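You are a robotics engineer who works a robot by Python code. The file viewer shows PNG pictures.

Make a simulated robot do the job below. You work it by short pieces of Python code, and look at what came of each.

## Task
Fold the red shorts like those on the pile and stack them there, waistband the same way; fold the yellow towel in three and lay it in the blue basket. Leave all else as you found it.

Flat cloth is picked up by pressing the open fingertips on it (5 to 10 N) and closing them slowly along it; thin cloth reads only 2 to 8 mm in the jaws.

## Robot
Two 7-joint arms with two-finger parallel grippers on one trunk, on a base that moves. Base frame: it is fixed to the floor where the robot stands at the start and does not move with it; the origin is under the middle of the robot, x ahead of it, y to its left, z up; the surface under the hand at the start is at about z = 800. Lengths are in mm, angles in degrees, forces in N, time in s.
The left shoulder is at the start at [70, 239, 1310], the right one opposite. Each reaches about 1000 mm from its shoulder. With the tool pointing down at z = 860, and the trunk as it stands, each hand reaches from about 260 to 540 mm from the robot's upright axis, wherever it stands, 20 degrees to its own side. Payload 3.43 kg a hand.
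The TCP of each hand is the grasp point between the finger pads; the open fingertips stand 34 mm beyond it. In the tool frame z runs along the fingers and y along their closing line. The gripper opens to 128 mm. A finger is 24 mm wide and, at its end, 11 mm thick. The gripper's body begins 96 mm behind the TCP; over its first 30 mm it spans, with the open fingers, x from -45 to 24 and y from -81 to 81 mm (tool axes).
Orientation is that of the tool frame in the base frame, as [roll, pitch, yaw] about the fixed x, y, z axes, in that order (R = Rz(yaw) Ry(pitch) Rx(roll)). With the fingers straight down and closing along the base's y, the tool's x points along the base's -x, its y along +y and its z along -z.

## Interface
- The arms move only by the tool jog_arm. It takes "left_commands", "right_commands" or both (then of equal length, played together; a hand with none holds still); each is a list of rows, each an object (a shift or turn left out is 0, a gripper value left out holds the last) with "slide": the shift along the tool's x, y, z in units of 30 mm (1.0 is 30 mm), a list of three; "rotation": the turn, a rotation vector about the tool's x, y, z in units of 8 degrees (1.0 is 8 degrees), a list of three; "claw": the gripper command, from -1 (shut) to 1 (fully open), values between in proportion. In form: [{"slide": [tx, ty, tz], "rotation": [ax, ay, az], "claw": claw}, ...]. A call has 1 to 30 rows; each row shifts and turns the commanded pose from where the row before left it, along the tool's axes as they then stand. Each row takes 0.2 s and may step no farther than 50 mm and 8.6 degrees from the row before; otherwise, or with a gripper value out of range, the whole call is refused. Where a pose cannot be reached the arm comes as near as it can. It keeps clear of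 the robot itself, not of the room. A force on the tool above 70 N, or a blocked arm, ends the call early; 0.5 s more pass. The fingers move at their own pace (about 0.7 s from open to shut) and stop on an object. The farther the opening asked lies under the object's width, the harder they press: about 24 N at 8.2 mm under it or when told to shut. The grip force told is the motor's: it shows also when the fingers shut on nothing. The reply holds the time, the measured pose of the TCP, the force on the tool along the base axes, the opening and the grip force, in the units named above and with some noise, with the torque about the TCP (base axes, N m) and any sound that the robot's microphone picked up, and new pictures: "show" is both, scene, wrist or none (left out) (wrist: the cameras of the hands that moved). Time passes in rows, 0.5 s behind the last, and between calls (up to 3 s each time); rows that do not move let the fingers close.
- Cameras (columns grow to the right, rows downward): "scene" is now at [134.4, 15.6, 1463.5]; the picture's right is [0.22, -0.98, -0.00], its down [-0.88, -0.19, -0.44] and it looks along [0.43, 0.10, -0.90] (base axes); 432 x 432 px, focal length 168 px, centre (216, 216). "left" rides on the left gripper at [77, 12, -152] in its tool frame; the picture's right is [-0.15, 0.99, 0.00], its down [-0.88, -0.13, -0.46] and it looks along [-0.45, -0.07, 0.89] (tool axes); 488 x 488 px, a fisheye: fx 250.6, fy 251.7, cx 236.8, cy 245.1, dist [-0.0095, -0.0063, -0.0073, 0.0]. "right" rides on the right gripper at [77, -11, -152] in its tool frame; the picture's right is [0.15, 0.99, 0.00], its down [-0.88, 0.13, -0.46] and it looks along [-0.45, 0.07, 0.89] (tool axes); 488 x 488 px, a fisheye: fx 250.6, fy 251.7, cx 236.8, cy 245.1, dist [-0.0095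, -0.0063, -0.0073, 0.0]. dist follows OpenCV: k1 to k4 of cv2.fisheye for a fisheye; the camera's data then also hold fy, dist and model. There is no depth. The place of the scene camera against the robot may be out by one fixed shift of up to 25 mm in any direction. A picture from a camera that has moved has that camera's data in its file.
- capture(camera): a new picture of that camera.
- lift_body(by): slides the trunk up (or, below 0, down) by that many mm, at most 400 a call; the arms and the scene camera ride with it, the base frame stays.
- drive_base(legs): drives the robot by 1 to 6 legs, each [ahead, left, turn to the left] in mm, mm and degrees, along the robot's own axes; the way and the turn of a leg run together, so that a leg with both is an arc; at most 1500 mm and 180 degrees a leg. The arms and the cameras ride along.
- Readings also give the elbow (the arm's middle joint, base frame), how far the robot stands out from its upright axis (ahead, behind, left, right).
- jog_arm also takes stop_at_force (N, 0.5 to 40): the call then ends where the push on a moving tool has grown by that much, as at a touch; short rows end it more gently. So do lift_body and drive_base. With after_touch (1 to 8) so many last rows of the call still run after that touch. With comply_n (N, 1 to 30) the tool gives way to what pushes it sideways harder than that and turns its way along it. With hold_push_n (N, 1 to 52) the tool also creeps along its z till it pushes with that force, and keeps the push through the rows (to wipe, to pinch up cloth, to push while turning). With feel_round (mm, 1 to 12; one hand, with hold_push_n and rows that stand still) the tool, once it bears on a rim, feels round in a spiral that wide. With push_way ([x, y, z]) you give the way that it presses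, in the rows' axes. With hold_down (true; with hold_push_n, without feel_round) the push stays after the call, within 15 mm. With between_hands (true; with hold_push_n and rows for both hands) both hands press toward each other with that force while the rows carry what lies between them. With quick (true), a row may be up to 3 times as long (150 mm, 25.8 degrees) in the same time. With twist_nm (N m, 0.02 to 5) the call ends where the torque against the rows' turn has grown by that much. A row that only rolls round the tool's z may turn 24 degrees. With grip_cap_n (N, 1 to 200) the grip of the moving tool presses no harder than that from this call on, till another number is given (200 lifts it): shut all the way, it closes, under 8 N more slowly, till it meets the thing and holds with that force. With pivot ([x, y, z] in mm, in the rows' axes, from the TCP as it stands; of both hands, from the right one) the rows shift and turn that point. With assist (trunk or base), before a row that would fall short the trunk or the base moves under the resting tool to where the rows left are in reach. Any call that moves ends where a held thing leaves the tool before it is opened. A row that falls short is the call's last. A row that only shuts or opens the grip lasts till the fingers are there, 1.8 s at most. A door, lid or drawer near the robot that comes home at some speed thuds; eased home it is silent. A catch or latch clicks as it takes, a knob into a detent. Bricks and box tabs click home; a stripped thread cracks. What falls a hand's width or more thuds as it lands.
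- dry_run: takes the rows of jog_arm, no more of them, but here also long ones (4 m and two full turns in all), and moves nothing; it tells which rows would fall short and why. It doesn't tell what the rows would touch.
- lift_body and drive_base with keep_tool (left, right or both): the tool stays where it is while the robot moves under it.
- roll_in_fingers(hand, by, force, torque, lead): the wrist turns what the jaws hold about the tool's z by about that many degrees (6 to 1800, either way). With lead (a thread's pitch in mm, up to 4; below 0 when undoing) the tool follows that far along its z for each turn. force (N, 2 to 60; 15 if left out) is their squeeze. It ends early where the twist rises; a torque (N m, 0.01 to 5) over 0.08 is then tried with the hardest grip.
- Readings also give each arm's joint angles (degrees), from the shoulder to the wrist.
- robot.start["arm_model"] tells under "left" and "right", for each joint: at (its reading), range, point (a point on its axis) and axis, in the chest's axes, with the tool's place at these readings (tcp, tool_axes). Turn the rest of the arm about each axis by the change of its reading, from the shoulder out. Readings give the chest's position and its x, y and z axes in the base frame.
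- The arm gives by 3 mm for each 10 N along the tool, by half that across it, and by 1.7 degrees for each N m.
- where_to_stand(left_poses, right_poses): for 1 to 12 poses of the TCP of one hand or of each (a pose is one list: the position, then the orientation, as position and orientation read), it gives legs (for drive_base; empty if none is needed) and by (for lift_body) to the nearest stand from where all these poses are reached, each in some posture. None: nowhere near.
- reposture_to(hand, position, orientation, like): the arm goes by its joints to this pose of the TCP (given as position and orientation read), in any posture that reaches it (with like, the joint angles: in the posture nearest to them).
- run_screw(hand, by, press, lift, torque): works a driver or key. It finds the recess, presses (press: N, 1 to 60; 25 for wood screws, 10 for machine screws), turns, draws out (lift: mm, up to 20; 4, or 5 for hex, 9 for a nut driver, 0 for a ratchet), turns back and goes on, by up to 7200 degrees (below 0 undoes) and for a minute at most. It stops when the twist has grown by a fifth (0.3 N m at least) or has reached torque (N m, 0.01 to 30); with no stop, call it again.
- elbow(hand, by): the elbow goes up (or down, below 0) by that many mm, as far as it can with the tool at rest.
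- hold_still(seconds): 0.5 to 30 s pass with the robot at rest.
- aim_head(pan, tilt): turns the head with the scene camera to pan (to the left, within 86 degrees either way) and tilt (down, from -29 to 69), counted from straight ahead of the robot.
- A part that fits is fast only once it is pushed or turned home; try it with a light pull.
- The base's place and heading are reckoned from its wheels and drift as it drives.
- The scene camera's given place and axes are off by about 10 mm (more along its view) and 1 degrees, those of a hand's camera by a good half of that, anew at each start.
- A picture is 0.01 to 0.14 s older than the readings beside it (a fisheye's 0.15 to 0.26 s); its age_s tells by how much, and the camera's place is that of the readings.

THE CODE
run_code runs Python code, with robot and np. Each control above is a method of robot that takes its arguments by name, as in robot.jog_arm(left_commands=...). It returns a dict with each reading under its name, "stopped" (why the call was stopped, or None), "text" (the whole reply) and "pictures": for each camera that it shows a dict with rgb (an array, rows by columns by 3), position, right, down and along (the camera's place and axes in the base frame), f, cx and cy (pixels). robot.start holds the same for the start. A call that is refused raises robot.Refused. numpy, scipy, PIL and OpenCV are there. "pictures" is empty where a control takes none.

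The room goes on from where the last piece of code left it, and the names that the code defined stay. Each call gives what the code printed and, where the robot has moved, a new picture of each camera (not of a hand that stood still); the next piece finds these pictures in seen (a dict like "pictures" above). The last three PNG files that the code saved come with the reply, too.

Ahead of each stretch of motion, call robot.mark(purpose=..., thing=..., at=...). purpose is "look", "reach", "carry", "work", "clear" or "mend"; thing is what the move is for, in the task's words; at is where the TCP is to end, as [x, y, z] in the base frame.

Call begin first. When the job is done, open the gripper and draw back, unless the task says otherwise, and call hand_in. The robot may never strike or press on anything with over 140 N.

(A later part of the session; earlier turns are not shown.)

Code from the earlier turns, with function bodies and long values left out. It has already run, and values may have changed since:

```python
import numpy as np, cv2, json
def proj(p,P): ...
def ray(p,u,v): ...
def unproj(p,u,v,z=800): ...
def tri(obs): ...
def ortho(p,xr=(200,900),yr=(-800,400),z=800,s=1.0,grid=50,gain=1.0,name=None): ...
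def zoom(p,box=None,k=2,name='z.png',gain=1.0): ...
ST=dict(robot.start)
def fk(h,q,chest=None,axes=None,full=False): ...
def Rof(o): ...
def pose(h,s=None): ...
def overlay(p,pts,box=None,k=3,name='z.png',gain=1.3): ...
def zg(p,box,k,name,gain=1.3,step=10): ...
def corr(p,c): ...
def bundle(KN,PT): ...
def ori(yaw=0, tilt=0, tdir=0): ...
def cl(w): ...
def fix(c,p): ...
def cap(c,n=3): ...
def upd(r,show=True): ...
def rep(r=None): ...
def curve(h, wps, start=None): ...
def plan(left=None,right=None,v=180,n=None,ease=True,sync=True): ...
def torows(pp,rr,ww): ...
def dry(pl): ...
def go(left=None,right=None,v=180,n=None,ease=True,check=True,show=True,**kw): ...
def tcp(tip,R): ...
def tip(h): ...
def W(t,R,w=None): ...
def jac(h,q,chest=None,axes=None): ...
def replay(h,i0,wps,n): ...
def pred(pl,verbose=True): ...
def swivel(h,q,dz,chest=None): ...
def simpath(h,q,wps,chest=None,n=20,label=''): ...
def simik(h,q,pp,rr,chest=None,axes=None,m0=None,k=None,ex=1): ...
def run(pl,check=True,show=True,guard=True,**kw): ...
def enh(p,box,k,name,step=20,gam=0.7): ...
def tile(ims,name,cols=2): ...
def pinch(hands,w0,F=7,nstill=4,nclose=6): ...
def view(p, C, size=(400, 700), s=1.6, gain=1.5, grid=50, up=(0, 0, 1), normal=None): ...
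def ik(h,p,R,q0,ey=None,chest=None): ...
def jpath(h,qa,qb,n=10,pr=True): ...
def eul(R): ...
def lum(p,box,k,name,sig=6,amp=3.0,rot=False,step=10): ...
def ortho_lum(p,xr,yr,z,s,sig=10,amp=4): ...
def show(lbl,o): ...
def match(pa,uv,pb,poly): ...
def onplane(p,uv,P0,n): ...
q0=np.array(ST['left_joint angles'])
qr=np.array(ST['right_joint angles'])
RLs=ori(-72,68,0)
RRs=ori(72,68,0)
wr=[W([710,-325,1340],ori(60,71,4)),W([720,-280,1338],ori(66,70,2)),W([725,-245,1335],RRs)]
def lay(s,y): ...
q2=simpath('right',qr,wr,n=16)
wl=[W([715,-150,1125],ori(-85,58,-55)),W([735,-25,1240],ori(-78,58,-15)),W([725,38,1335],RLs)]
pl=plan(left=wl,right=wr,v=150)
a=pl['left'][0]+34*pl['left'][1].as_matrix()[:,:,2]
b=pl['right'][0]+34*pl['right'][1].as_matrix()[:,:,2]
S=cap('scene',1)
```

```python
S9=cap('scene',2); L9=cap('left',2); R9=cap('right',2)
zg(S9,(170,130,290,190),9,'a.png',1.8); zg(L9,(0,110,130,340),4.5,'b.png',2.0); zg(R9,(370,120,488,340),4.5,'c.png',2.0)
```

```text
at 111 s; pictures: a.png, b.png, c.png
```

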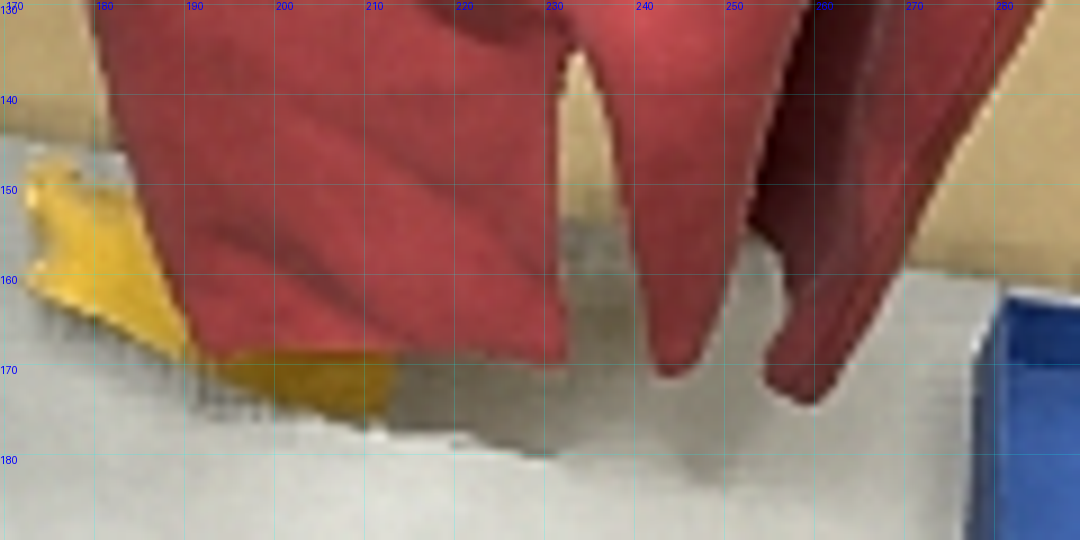

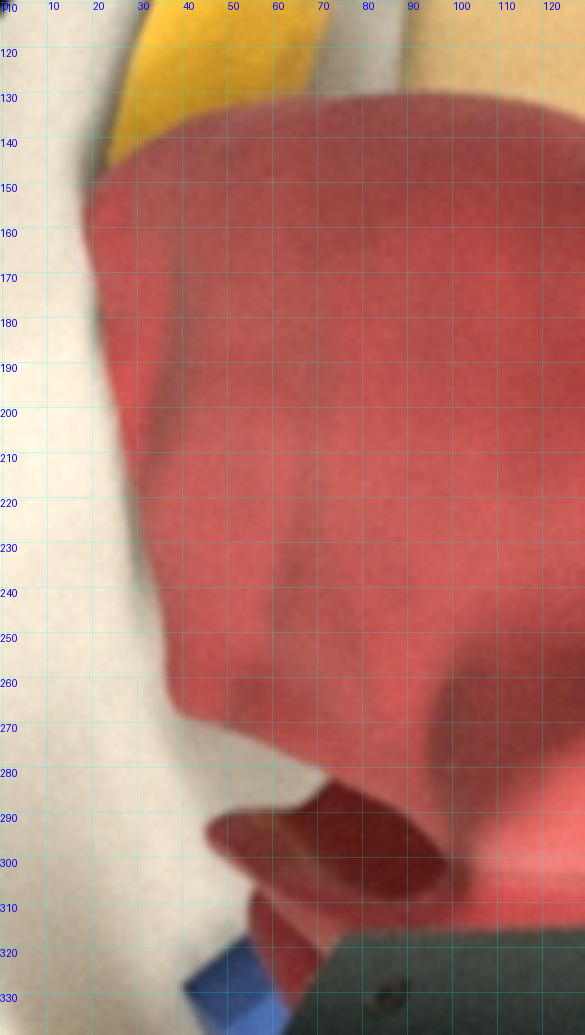

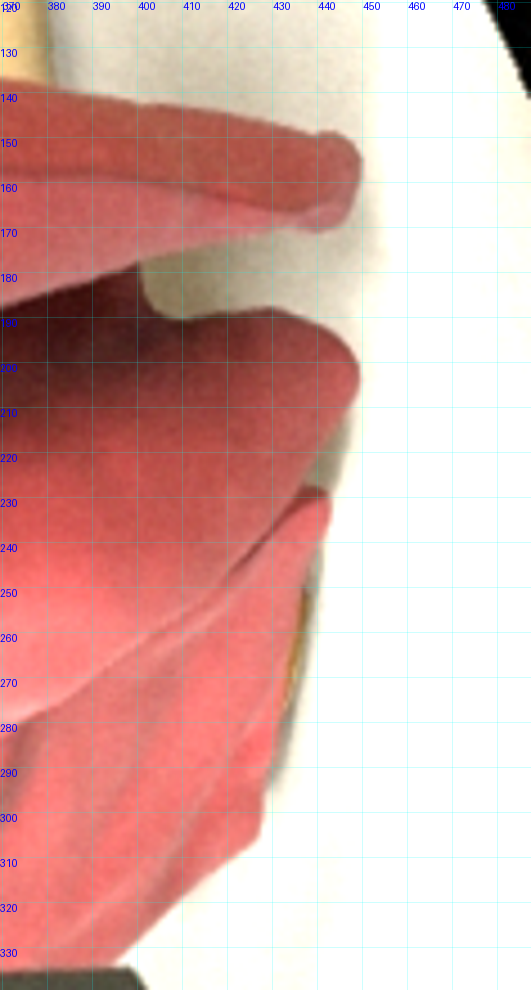

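```python
for lbl,o in[('L outer',[(S9,191.5,169.5),(L9,19,153),(R9,427,305)]),('L inner',[(S9,232,170),(L9,38,268),(R9,442,229)]),('R wave',[(S9,244,171),(L9,45,294),(R9,449,203)]),('R outer',[(S9,259,174),(R9,450,156)]),('R back',[(S9,254,155),(R9,402,187)])]:
    X,e=tri(o); print(lbl,X.round(),np.round(e,1))
```

```text
L outer [724.  68. 881.] [4.4 3.3 1.6]
L inner [ 712. -157.  943.] [2.9 2.7 4.1]
R wave [ 704. -215.  957.] [0.8 0.7 1.2]
R outer [ 717. -292.  938.] [0.1 0.1]
R back [ 771. -240. 1014.] [10.6 10.6]
at 111 s; pictures: none, as the robot has not moved
```

```python
def lay(s,y): return [W([738,y,1268],ori(s*74,63,0)),W([655,y,1180],ori(s*76,54,0)),W([530,y,1065],ori(s*80,42,0)),W([405,y,940],ori(s*84,30,0)),W([330,y,855],ori(s*87,24,0)),W([285,y,818],ori(s*88,22,0))]
wl=lay(-1,62); wr=lay(1,-252)
pl=plan(left=wl,right=wr,v=215); pred(pl); print(dry(pl), len(pl['left'][0]))
```

```text
left elbow y 190.0 252.0 zmin 1095.0 end [ -98.  246. 1139.] q [-33.  36. -19. 129.   3. -66. -49.] margin [ 33.  50. 128.   3. 146.  23. 123.]
right elbow y -580.0 -567.0 zmin 1097.0 end [ 297. -567. 1097.] q [  34.   16. -111.  118.    6.  -99.   23.] margin [100.  39.  36.  15. 151.   4. 149.]
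every row is in reach 19
at 111 s; pictures: scene
```

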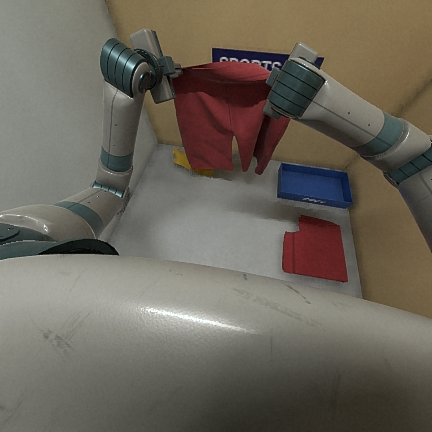

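```python
robot.mark(purpose='work',thing='red shorts (lay flat)',at=list(wr[-1][0]))
r=run(pl)
S=cap('scene',3); ortho(S,(200,1000),(-500,420),z=805,s=1.3,name='a.png',gain=1.5)
```

```text
t 115.2 stopped None base [1.1, -239.9, 0.1] chest [1.7, -238.4, 1450.6] out [320.0, 300.0, 570.0, 410.0]
  left [272.2, 65.0, 849.3] [157.8, 0.3, 92.1] F [0.9, -0.3, -1.1] w 3.2 g 23.9 elb [-95.0, 244.0, 1138.0] q [-32.8, 36.2, -19.0, 127.9, 2.9, -65.9, -49.0]
  right [272.1, -250.7, 850.6] [-157.6, 1.1, -91.8] F [1.4, 1.6, 1.6] w 4.5 g 24.1 elb [248.0, -584.0, 1074.0] q [26.3, 18.4, -101.6, 117.9, 0.0, -98.8, 13.1]
  > left joints allow a turn about the tool's z of: [210.0, -120.0]
  > right joints allow a turn about the tool's z of: [200.0, -240.0]
  > stops so far: 1
at 116 s; pictures: scene, right, left, a.png
```

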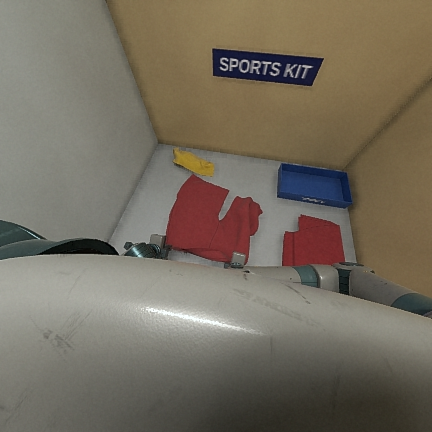

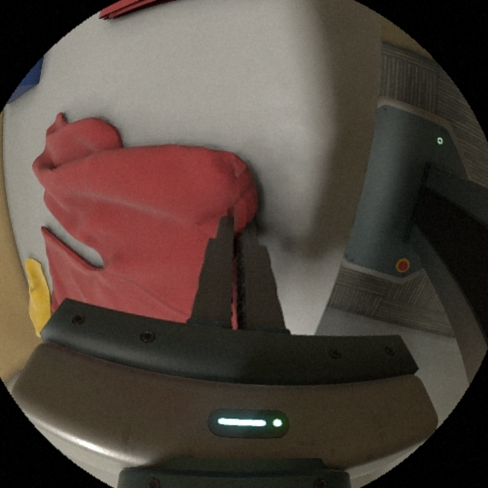

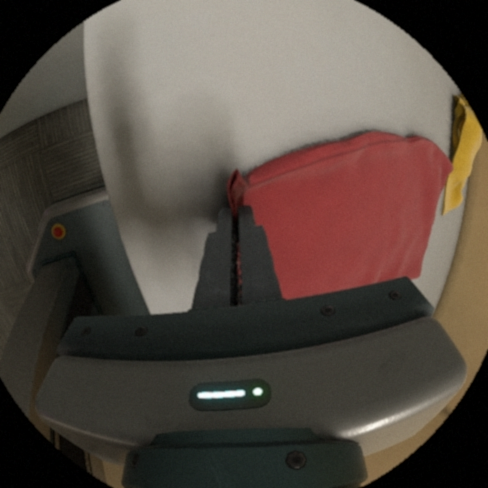

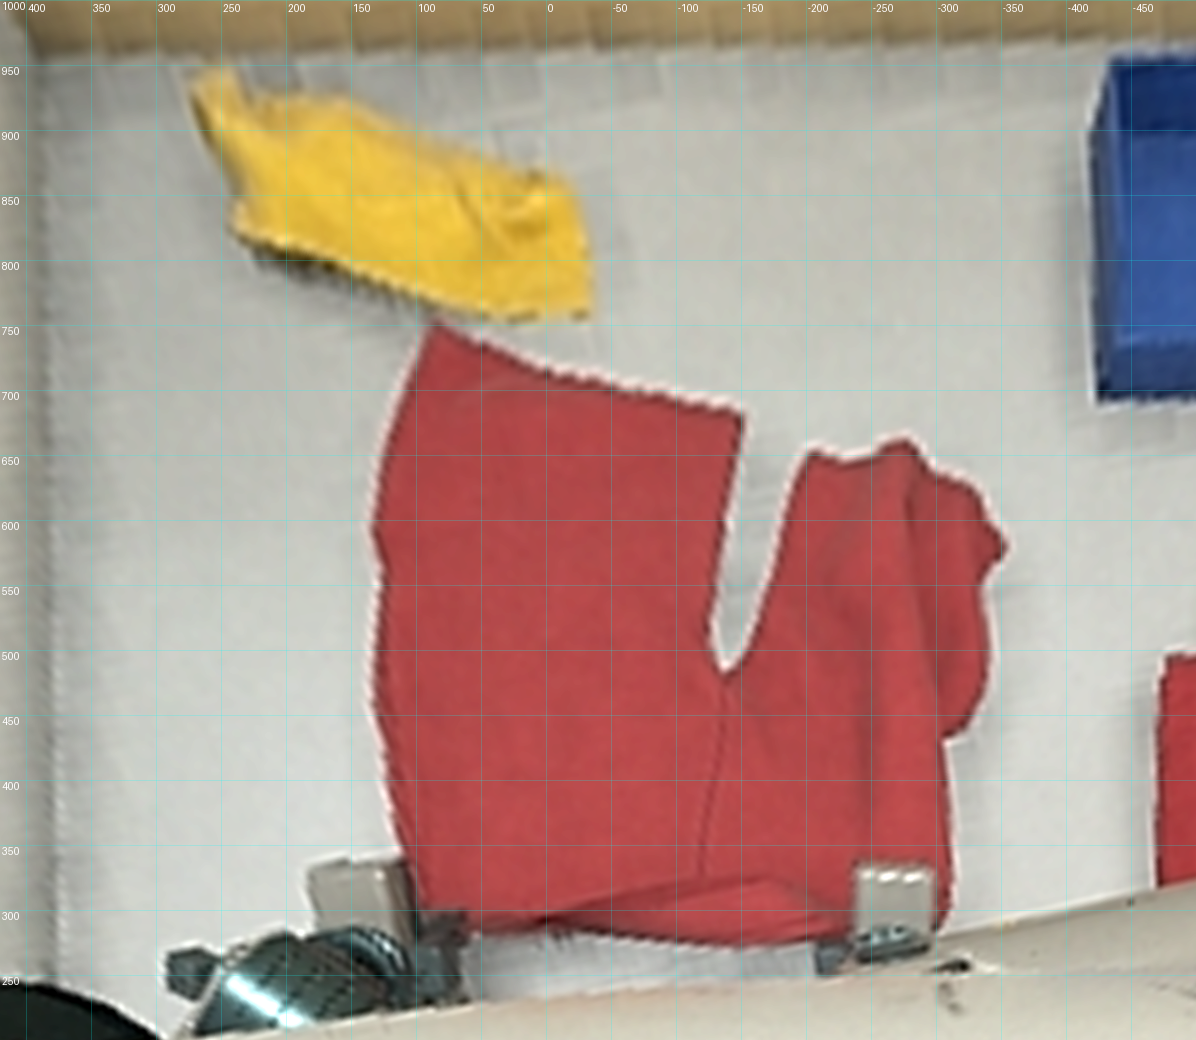

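```python
tl=tip('left'); tr=tip('right'); Rl=pose('left')[1]; Rr=pose('right')[1]
robot.mark(purpose='clear',thing='red shorts',at=[275,-265,930])
r=go(left=[W(tl+[0,0,1],Rl,26),W(tl+[-22,0,32],Rl,30)],right=[W(tr+[0,0,1],Rr,30),W(tr+[-16,0,32],Rr,34)],n=6,ease=False,show=False)
wl=[W([300,40,910],ori(-60,20,-10),36),W([480,-130,960],ori(-15,12,-30),40)]
wr=[W([272,-270,890],ori(60,15,20),36),W([280,-310,930],ori(15,12,60),40)]
pl=plan(left=wl,right=wr,v=190); pred(pl); print(dry(pl))
robot.mark(purpose='reach',thing='red shorts, right corners',at=list(wl[-1][0]))
r=run(pl)
S=cap('scene',4); L=cap('left',4); R=cap('right',4)
ortho(S,(200,800),(-480,200),z=805,s=1.6,name='a.png',gain=1.5); ortho(L,(200,800),(-480,200),z=805,s=1.6,name='b.png',gain=1.6); ortho(R,(200,600),(-480,0),z=805,s=2.2,name='c.png',gain=1.5)
```

```text
left elbow y -7.0 259.0 zmin 1026.0 end [ 167.   -7. 1033.] q [   9.    0.  -18.  121.    6. -118.    6.] margin [ 29.  23. 129.   2. 149.  -3. 126.]
right elbow y -672.0 -582.0 zmin 1074.0 end [ 183. -672. 1087.] q [  16.   31.  -67.  140.   25. -102.   64.] margin [ 82.  41.  47.   4. 139.  10. 108.]
every row is in reach
t 121.9 stopped None base [1.1, -239.9, 0.1] chest [2.9, -240.2, 1450.8] out [500.0, 300.0, 380.0, 500.0]
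  left [474.2, -125.0, 992.9] [-176.9, 11.7, 165.5] F [0.1, 0.5, -0.4] w 39.2 g 0.0 elb [196.0, 67.0, 1046.0] q [13.3, 11.1, -27.7, 122.0, 18.1, -115.1, 22.0]
  right [275.8, -316.9, 962.0] [171.4, 8.5, -165.5] F [0.0, -0.1, 0.3] w 39.5 g 0.1 elb [146.0, -655.0, 1067.0] q [8.8, 28.0, -60.0, 139.7, 21.3, -105.4, 57.0]
  > left joints allow a turn about the tool's z of: [280.0, -150.0]
  > right joints allow a turn about the tool's z of: [140.0, -310.0]
  > stops so far: 1
at 122 s; pictures: scene, right, left, a.png, b.png, c.png
```

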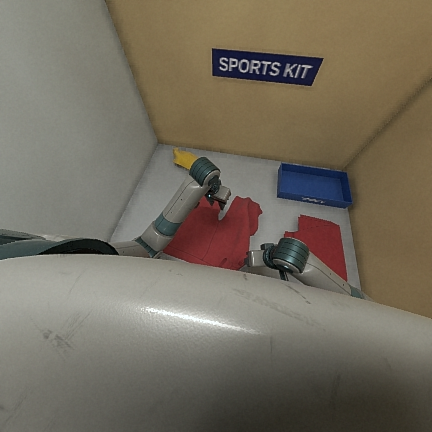

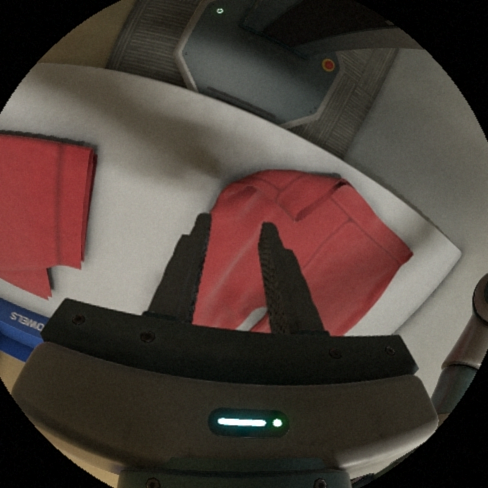

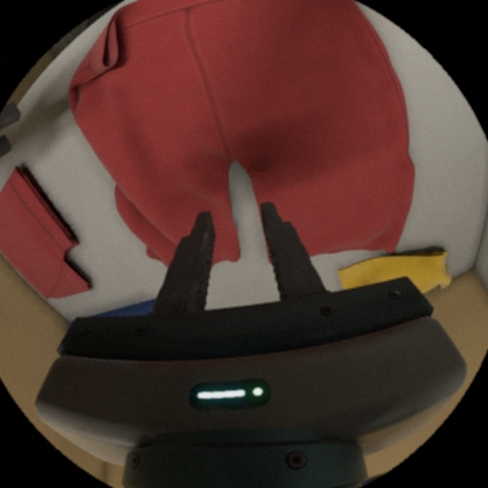

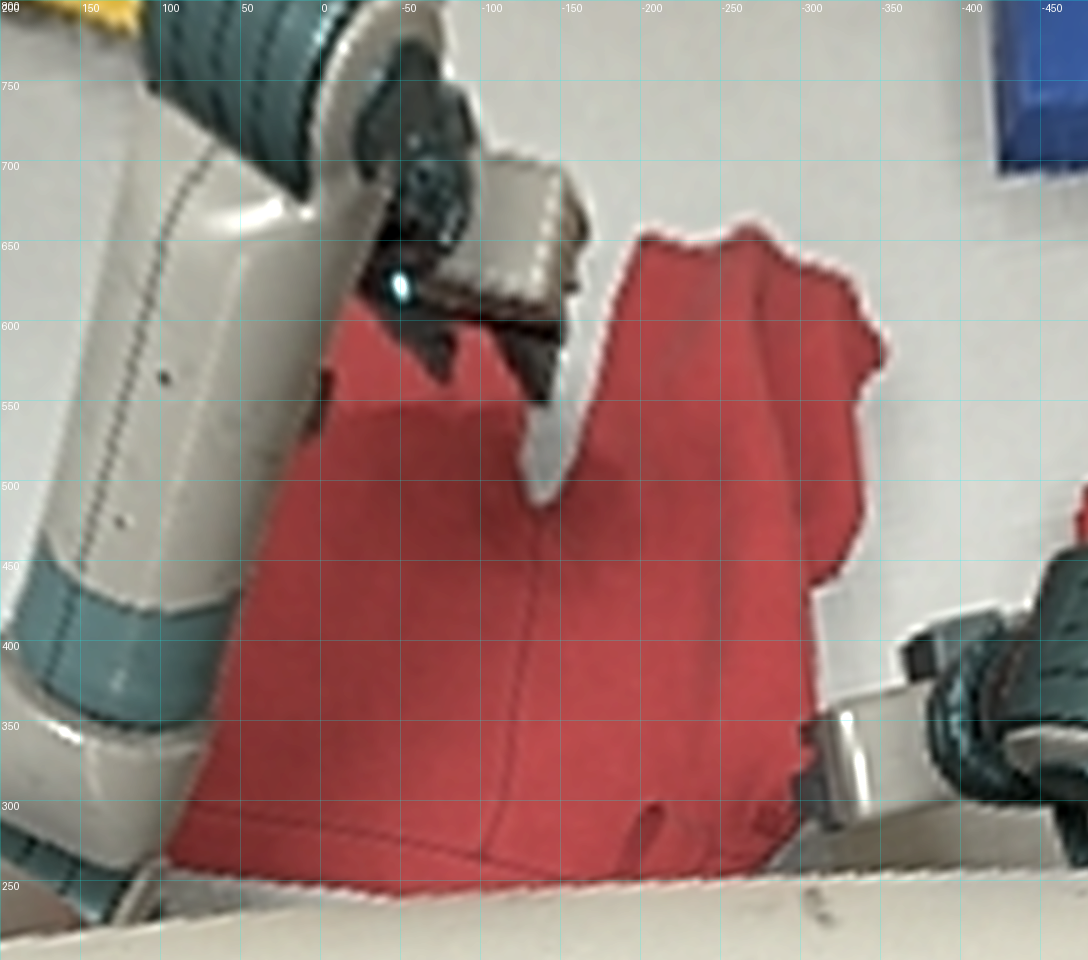

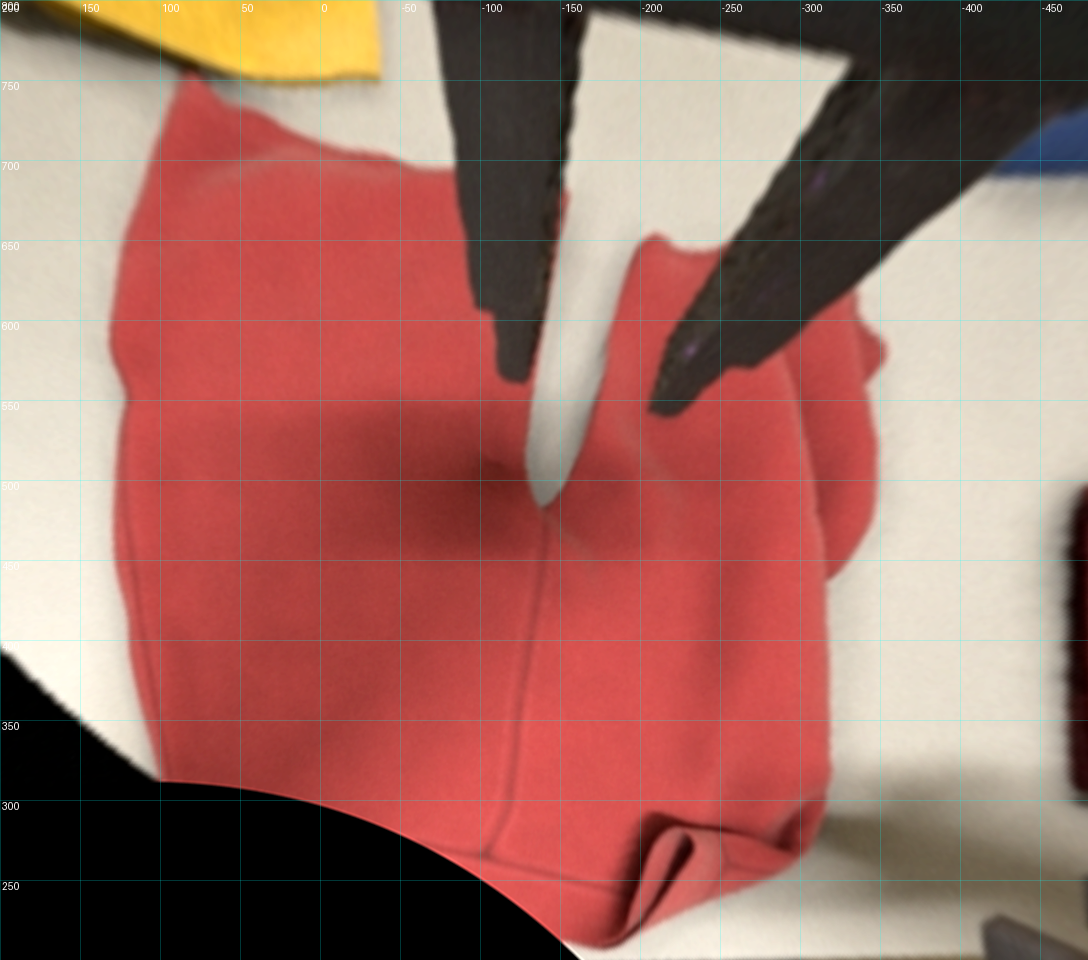

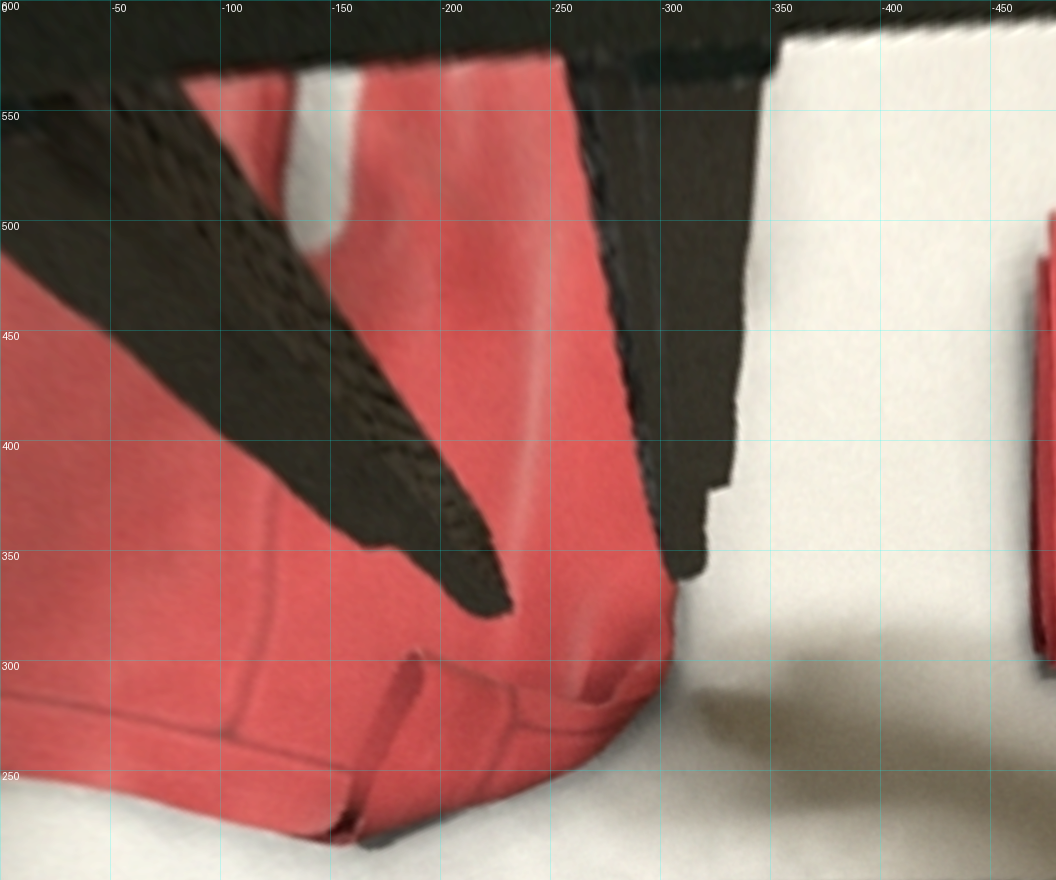

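```python
LA=cap('left',8); RA=cap('right',8); SA=cap('scene',4)
zg(LA,(60,0,150,120),9,'a.png',2.2); zg(RA,(205,160,365,240),8.5,'b.png',2.0)
```

```text
at 122 s; pictures: a.png, b.png
```

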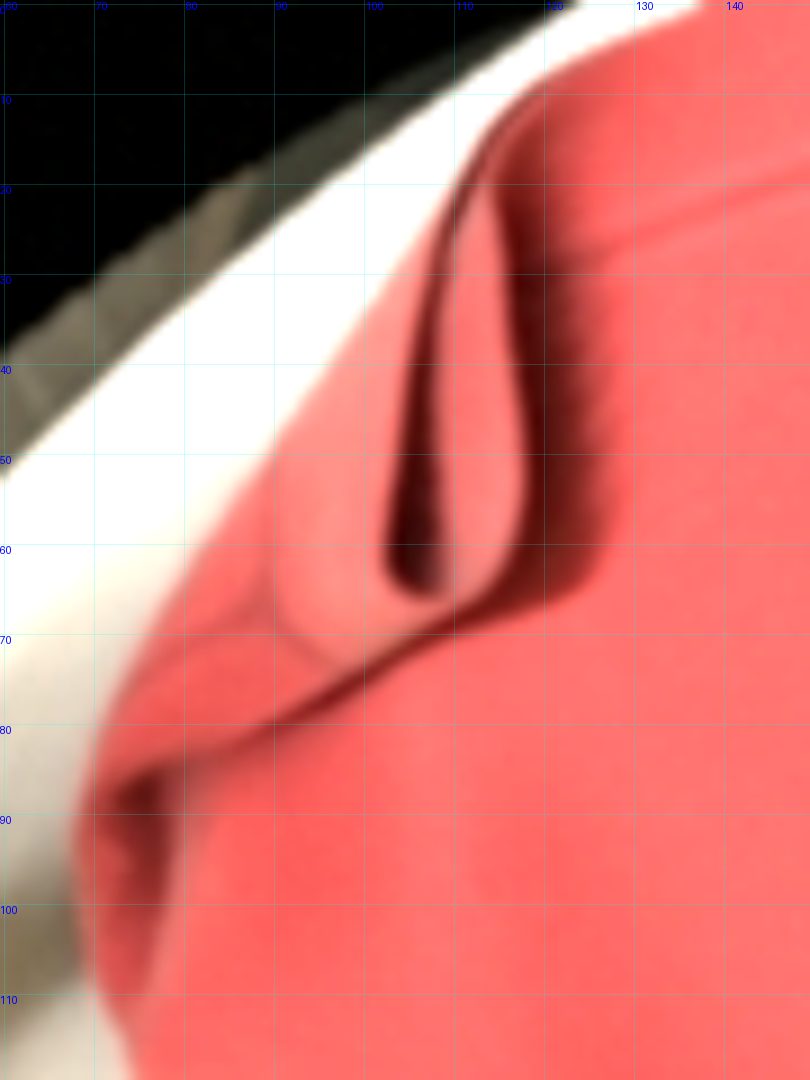

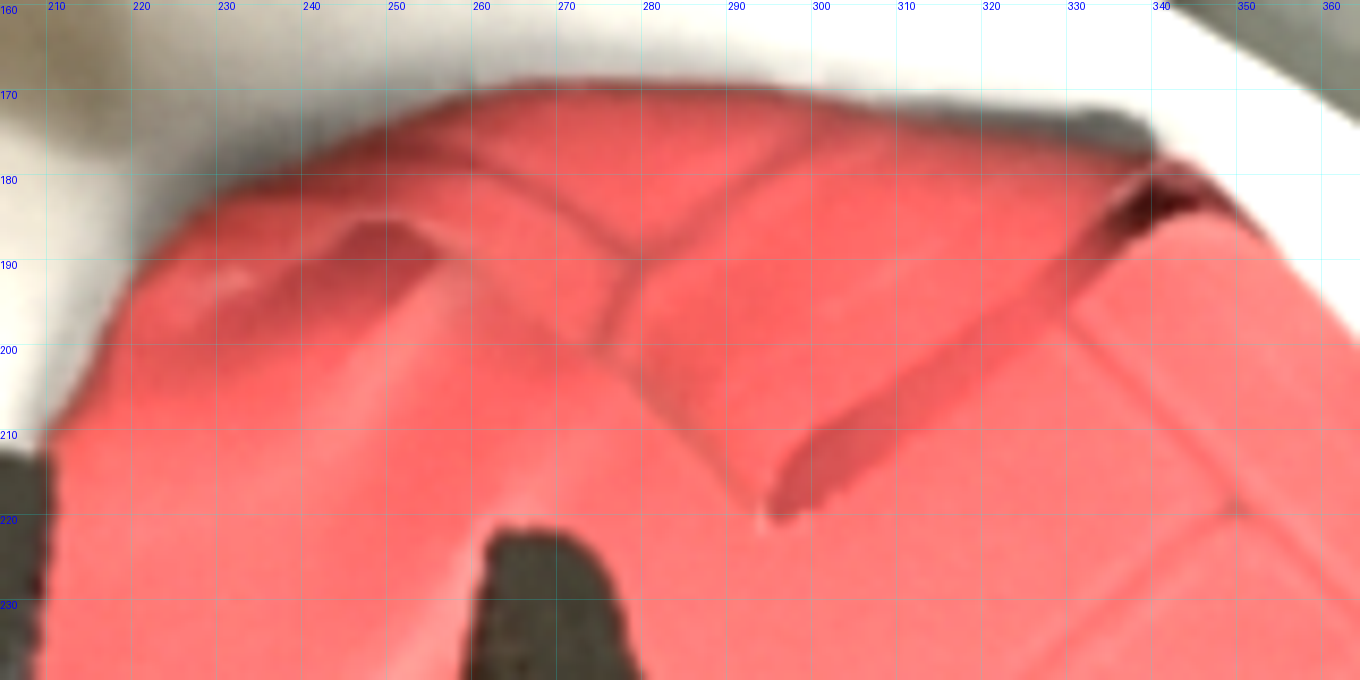

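```python
for lbl,a,b in[('junction',(89.5,67.5),(279,191)),('corner',(109,67),(295,221)),('band end',(97,74.5),(275.5,201)),('centre T',(189,8),(350,219.5)),('loop',(118,11),(343,180)),('pocket',(74,86),(249,185.5))]:
    X,e=tri([(LA,*a),(RA,*b)]); print(lbl,X.round(),np.round(e,1))
for uv in[(305,208),(315,200),(327,191)]: print('upper edge',match(RA,uv,LA,[(103,63),(103.5,50),(106,35),(110,20)]))
for uv in[(303,217),(315,207),(328,197)]: print('lower edge',match(RA,uv,LA,[(113,65),(117,58),(118,50),(116,35),(114,20)]))
```

```text
junction [ 268. -244.  823.] [0.7 0.7]
corner [ 291. -212.  840.] [1.2 1.2]
band end [ 283. -240.  821.] [1.3 1.3]
centre T [ 266. -102.  805.] [0.6 0.6]
loop [ 218. -173.  825.] [2.3 2.3]
pocket [ 275. -280.  821.] [0.9 0.9]
upper edge (array([ 269., -209.,  840.]), np.float64(0.0), array([103.,  52.]))
upper edge (array([ 255., -201.,  838.]), np.float64(0.0), array([105.,  40.]))
upper edge (array([ 238., -191.,  835.]), np.float64(0.0), array([108.,  26.]))
lower edge (array([ 284., -199.,  833.]), np.float64(0.0), array([117.,  56.]))
lower edge (array([ 265., -191.,  832.]), np.float64(0.0), array([117.,  41.]))
lower edge (array([ 244., -184.,  834.]), np.float64(0.0), array([115.,  27.]))
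at 122 s; pictures: none, as the robot has not moved
```

```python
Rl=ori(-30,22,-70); Rr=ori(-25,4,-115)
wl=[W([540,-230,945],ori(-25,20,-55),40),W([580,-325,890],Rl,40)]
wr=[W([280,-270,925],ori(-5,6,60),50),W([280,-213,890],Rr,56)]
pl=plan(left=wl,right=wr,v=150); pred(pl); print(dry(pl))
robot.mark(purpose='reach',thing='red shorts, right hem and waistband corners',at=list(wl[-1][0]))
r=run(pl)
L=cap('left',6); R=cap('right',4); LB=L; RB=R
ortho(L,(480,700),(-400,-170),z=808,s=4.5,grid=20,name='a.png',gain=1.7); ortho(R,(190,350),(-320,-130),z=830,s=5,grid=20,name='b.png',gain=1.7)
```

```text
left elbow y -18.0 71.0 zmin 1050.0 end [ 285.  -18. 1081.] q [ 27.   0. -40.  85.  28. -86.  12.] margin [ 81.  23. 107.  23. 136.   1. 148.]
right elbow y -651.0 -509.0 zmin 1046.0 end [ 219. -509. 1051.] q [  19.    8.  -72.  117.   24. -118.  106.] margin [ 76.  31.  75.   5. 140.  -4.  66.]
every row is in reach
t 124.6 stopped None base [1.1, -239.9, 0.1] chest [4.0, -240.0, 1450.1] out [620.0, 300.0, 300.0, 350.0]
  left [575.9, -313.0, 920.8] [-165.5, 16.6, 152.4] F [0.3, 0.3, 0.5] w 39.2 g 0.1 elb [270.0, -41.0, 1073.0] q [24.3, -3.0, -34.0, 85.5, 23.4, -88.6, 8.0]
  right [281.3, -210.3, 924.4] [-176.2, 0.1, 155.1] F [-0.2, -0.3, 0.1] w 54.5 g 0.1 elb [250.0, -517.0, 1062.0] q [23.9, 9.3, -76.8, 117.7, 28.8, -115.5, 112.0]
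  > left joints allow a turn about the tool's z of: [250.0, -10.0]
  > right joints allow a turn about the tool's z of: [50.0, -210.0]
  > stops so far: 1
at 125 s; pictures: scene, right, left, a.png, b.png
```

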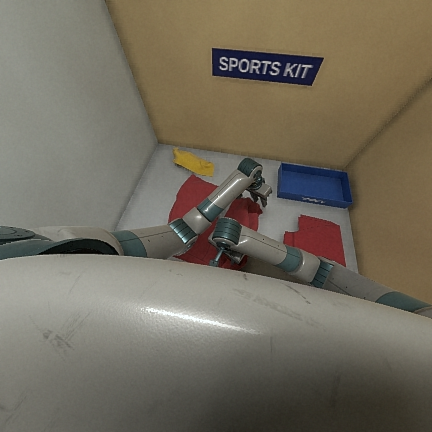

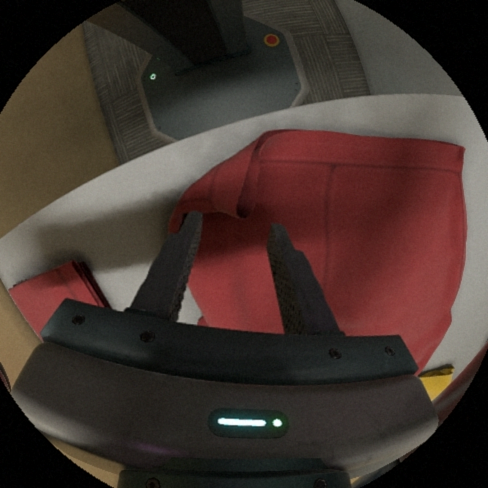

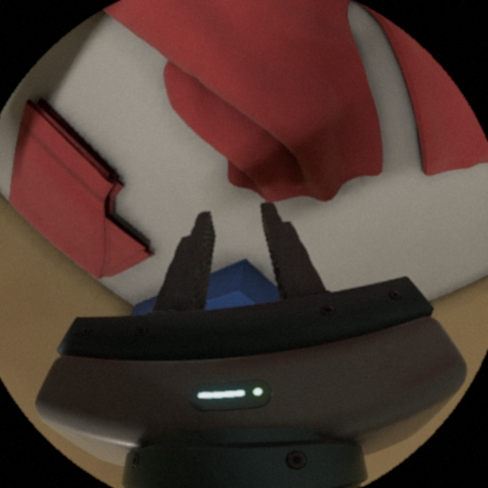

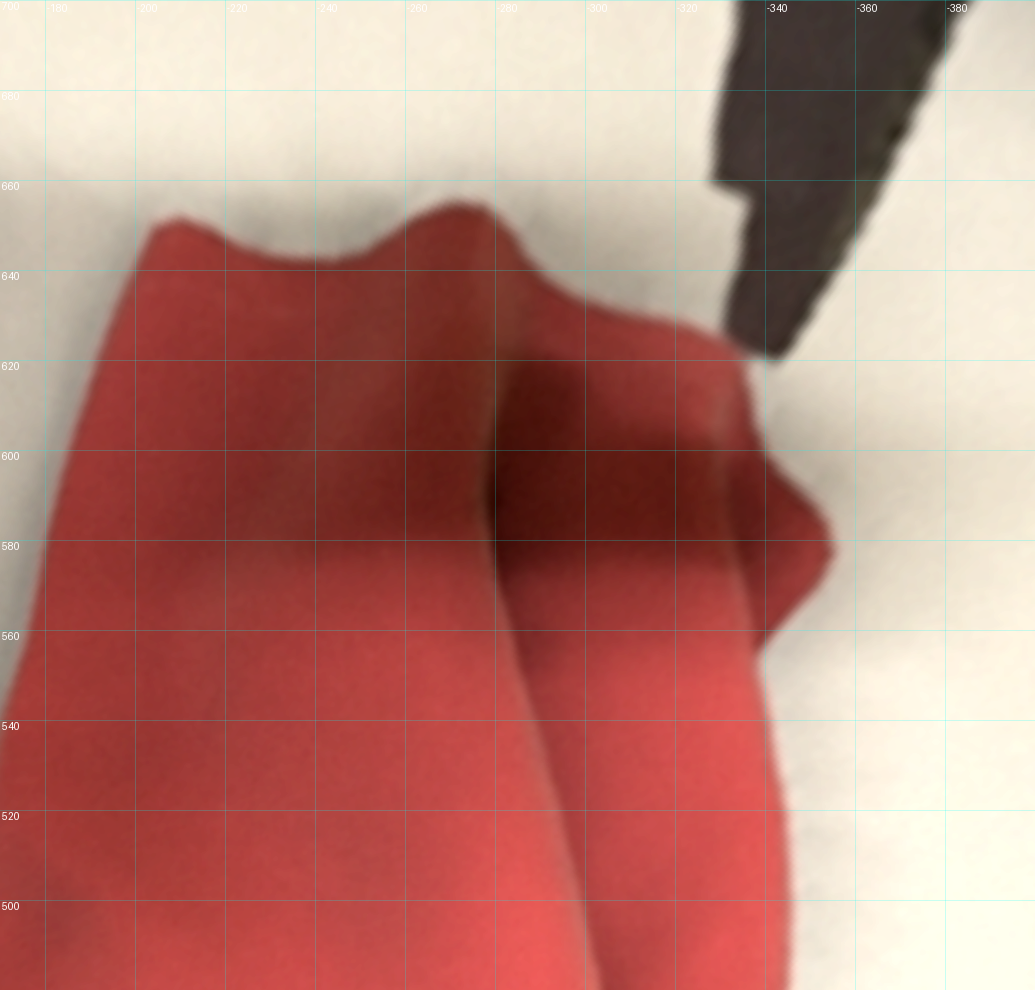

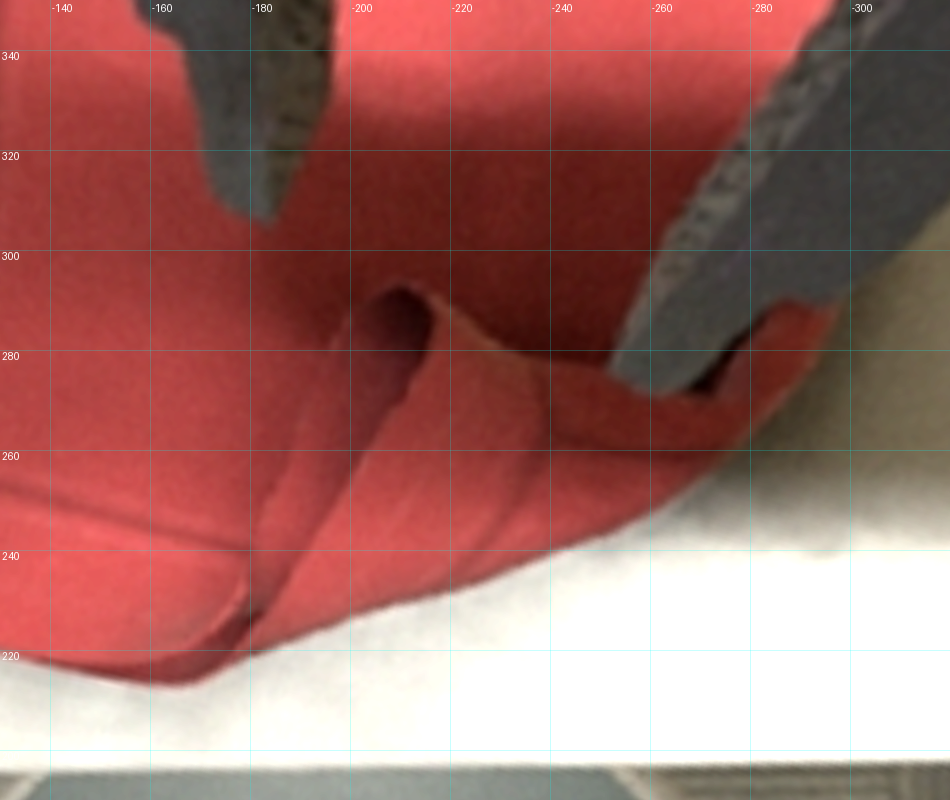

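```python
Rl=ori(-88,7,-90); Rr=ori(-25,4,-115)
wl=[W([580,-350,850],ori(-70,11,-85),38),W([579,-348,808],Rl,38)]
wr=[W([279,-211,852],Rr,56),W([277,-212,815],Rr,56)]
pl=plan(left=wl,right=wr,v=130); pred(pl); print(dry(pl))
r=run(pl)
L=cap('left',2); R=cap('right',2)
tile([zoom(L,(130,100,350,320),3,'a.png',2.2),zoom(R,(130,100,350,320),3,'a.png',2.2)],'a.png')
```

```text
left elbow y -71.0 -41.0 zmin 1075.0 end [ 346.  -71. 1131.] q [ 38.  -6. -57.  58.  33. -81. -39.] margin [ 91.  17.  90.  56. 131.  26. 133.]
right elbow y -529.0 -519.0 zmin 1069.0 end [ 321. -529. 1107.] q [ 37.  11. -98. 108.  37. -94. 125.] margin [ 92.  33.  49.  26. 125.   1.  46.]
every row is in reach
t 127.8 stopped None base [1.1, -239.9, 0.1] chest [4.6, -240.4, 1450.4] out [640.0, 300.0, 300.0, 350.0]
  left [579.1, -343.9, 841.6] [-179.6, 6.8, 91.9] F [0.2, 0.2, -0.1] w 39.2 g 0.0 elb [343.0, -76.0, 1127.0] q [37.6, -6.6, -54.4, 57.7, 31.0, -81.5, -40.4]
  right [278.1, -210.1, 848.7] [-176.2, 0.0, 155.1] F [-0.2, 0.0, 0.3] w 54.5 g 0.1 elb [282.0, -534.0, 1081.0] q [29.9, 11.6, -89.8, 107.9, 31.6, -98.9, 118.0]
  > left joints allow a turn about the tool's z of: [150.0, -60.0]
  > right joints allow a turn about the tool's z of: [110.0, -330.0]
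  > stops so far: 1
at 128 s; pictures: scene, right, left, a.png
```

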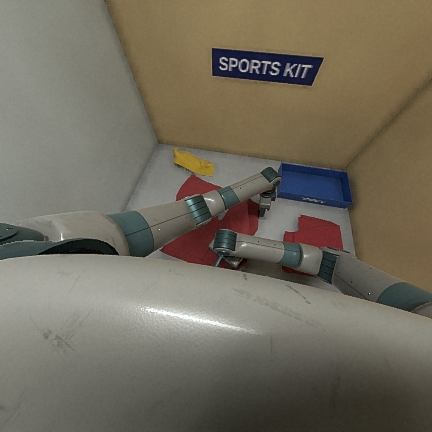

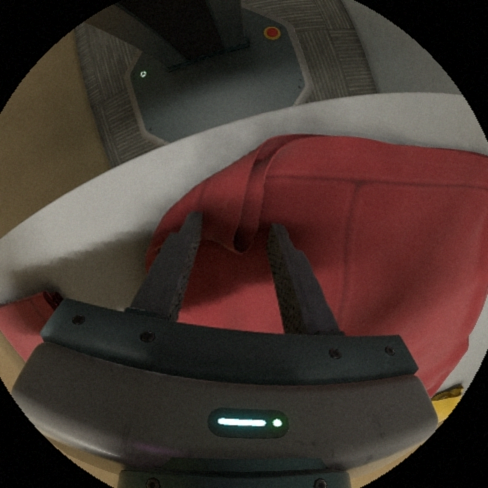

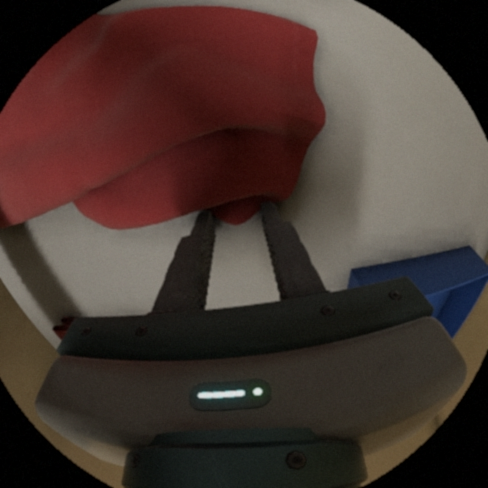

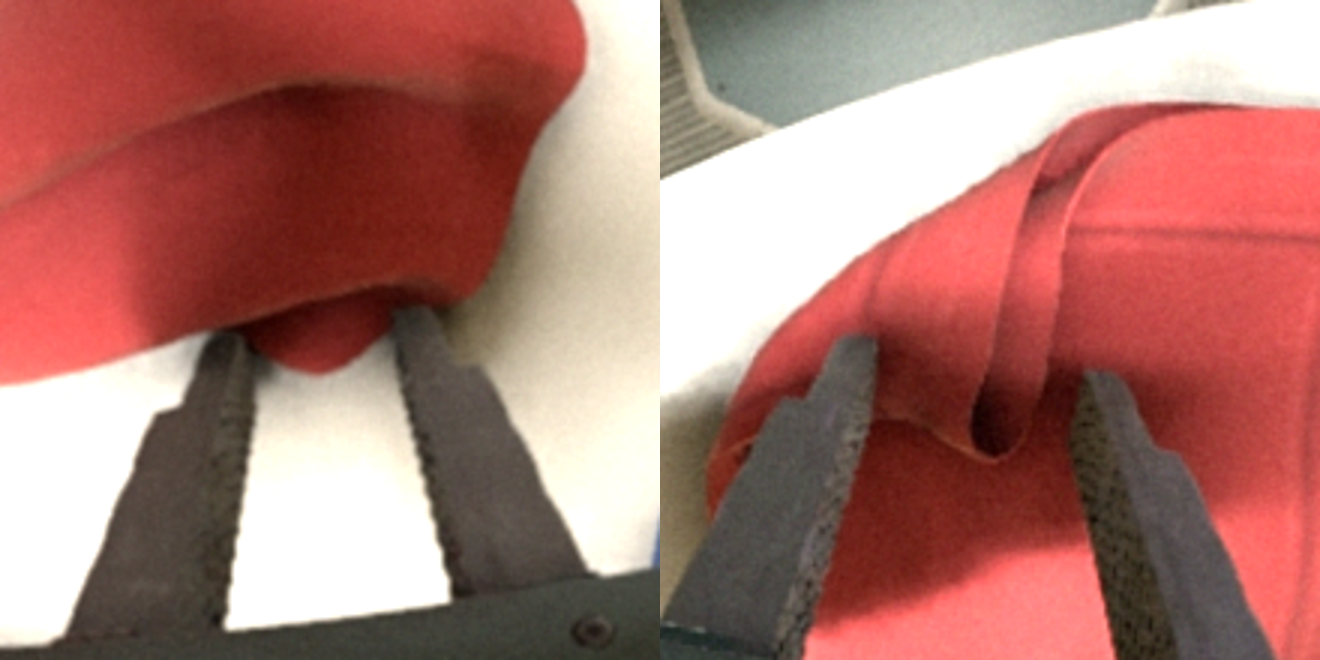

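```python
robot.mark(purpose='reach',thing='red shorts, right hem and waistband corners',at=list(tcp([579,-341,803],Rl)))
r=go(left=[W([579,-341,807],Rl,38)],right=[W([277,-212,814],Rr,0)],n=5,ease=False,show=False)
r=pinch(['left'],38,F=6,nstill=3,nclose=5)
L=cap('left',2); R=cap('right',2)
tile([zoom(L,(130,100,350,320),3,'a.png',2.2),zoom(R,(130,100,350,320),3,'a.png',2.2)],'a.png')
```

```text
t 137.7 stopped None base [1.1, -239.9, 0.1] chest [3.6, -240.1, 1450.4] out [650.0, 300.0, 300.0, 350.0]
  left [579.7, -338.6, 837.3] [-179.8, 7.0, 91.8] F [-0.1, 0.8, 7.4] w 2.5 g 18.8 elb [342.0, -73.0, 1126.0] q [37.3, -6.1, -54.3, 57.4, 31.0, -80.8, -41.1]
  right [277.4, -210.2, 848.0] [-176.0, 0.0, 154.9] F [-0.1, 0.1, 0.2] w 3.0 g 24.5 elb [281.0, -533.0, 1081.0] q [29.7, 11.6, -89.7, 107.7, 31.7, -99.0, 118.1]
  > left joints allow a turn about the tool's z of: [150.0, -60.0]
  > stops so far: 1
at 138 s; pictures: scene, right, left, a.png
```

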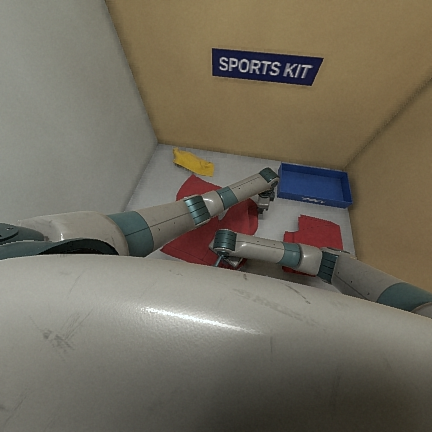

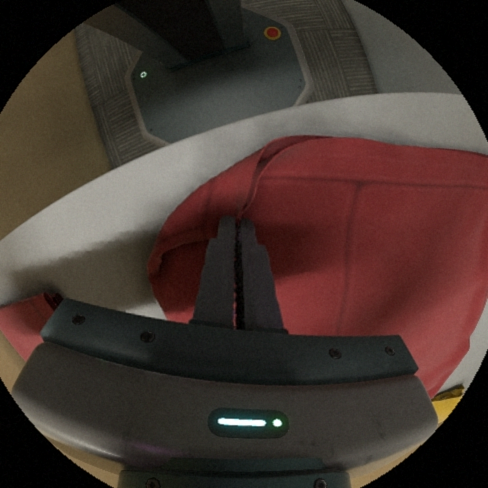

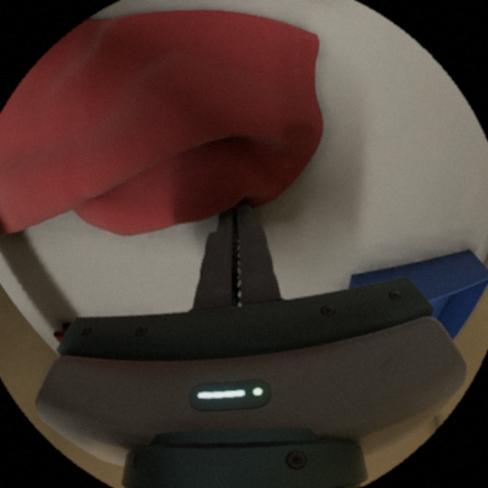

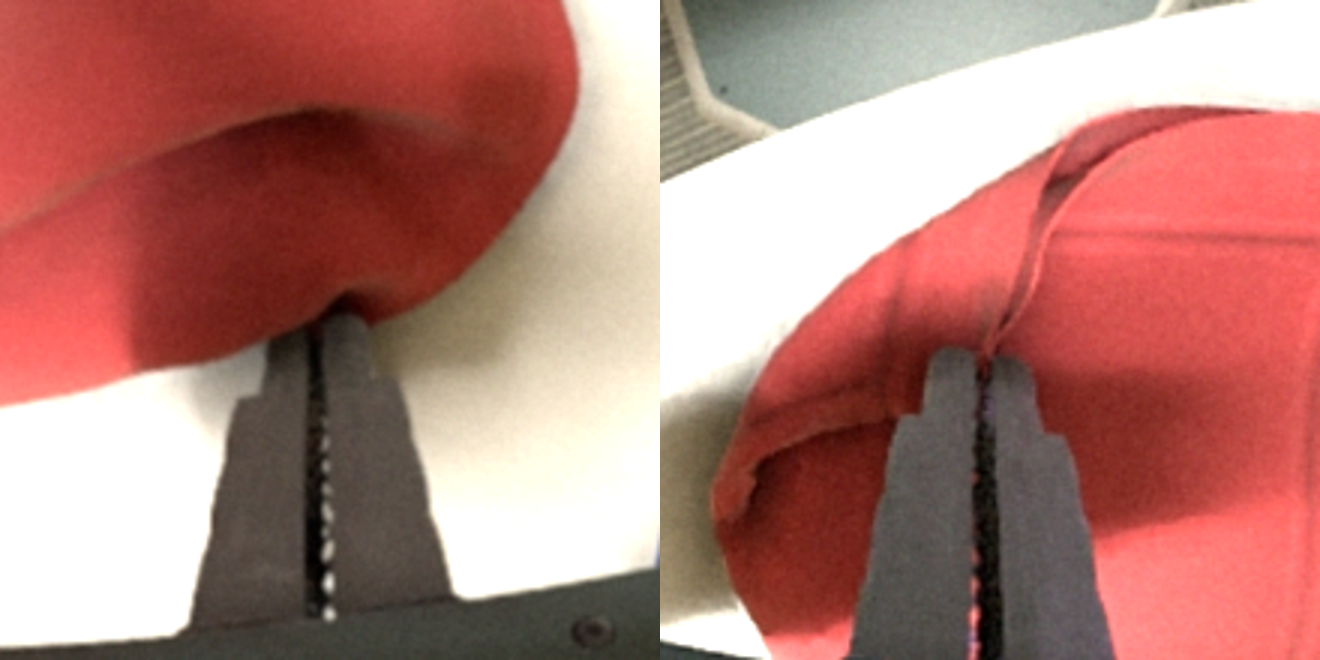

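```python
A0=np.array([228,-97,800.]); ax_=np.array([0.988,-0.154,0]); lt_=np.array([0.154,0.988,0])
def F(al,la,z): return A0+ax_*al+lt_*la+[0,0,z]
wl=[W([590,-352,835],ori(-88,10,-80)),W([622,-355,895],ori(-88,16,-70)),W(F(452,-170,150),ori(-88,22,-60))]
wr=[W([270,-213,845],ori(-20,3,-115)),W([255,-215,885],ori(-5,3,90)),W(F(35,-112,115),ori(10,10,90))]
pl=plan(left=wl,right=wr,v=120); pred(pl); print(dry(pl))
robot.mark(purpose='work',thing='red shorts (fold leg on leg)',at=list(wl[-1][0]))
r=run(pl)
L=cap('left',2); R=cap('right',2); S=cap('scene',2)
zoom(S,(150,150,310,280),7,'a.png',1.7)
```

```text
left elbow y -69.0 -8.0 zmin 1127.0 end [ 363.   -8. 1138.] q [ 40.   2. -48.  80.  35. -84. -39.] margin [104.  17.  93.  57. 129.  31. 131.]
right elbow y -577.0 -534.0 zmin 1085.0 end [ 351. -577. 1143.] q [  43.   18. -101.  131.   36.  -92.  102.] margin [ 97.  35.  46.  13. 127.  14.  54.]
every row is in reach
t 140.7 stopped None base [1.1, -239.9, 0.1] chest [4.9, -240.3, 1450.1] out [690.0, 300.0, 320.0, 410.0]
  left [641.1, -322.3, 978.6] [169.1, 19.6, 90.3] F [0.1, 0.5, -0.4] w 2.5 g 18.9 elb [360.0, -8.0, 1133.0] q [39.4, 2.2, -47.3, 80.6, 34.7, -84.1, -39.1]
  right [246.3, -218.8, 948.5] [170.2, 1.5, -170.4] F [0.5, -0.1, -1.0] w 3.0 g 24.3 elb [329.0, -581.0, 1123.0] q [38.9, 18.0, -96.2, 130.7, 34.9, -95.1, 98.1]
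  > left joints allow a turn about the tool's z of: [160.0, -90.0]
  > right joints allow a turn about the tool's z of: [120.0, -330.0]
  > stops so far: 1
at 141 s; pictures: scene, right, left, a.png
```

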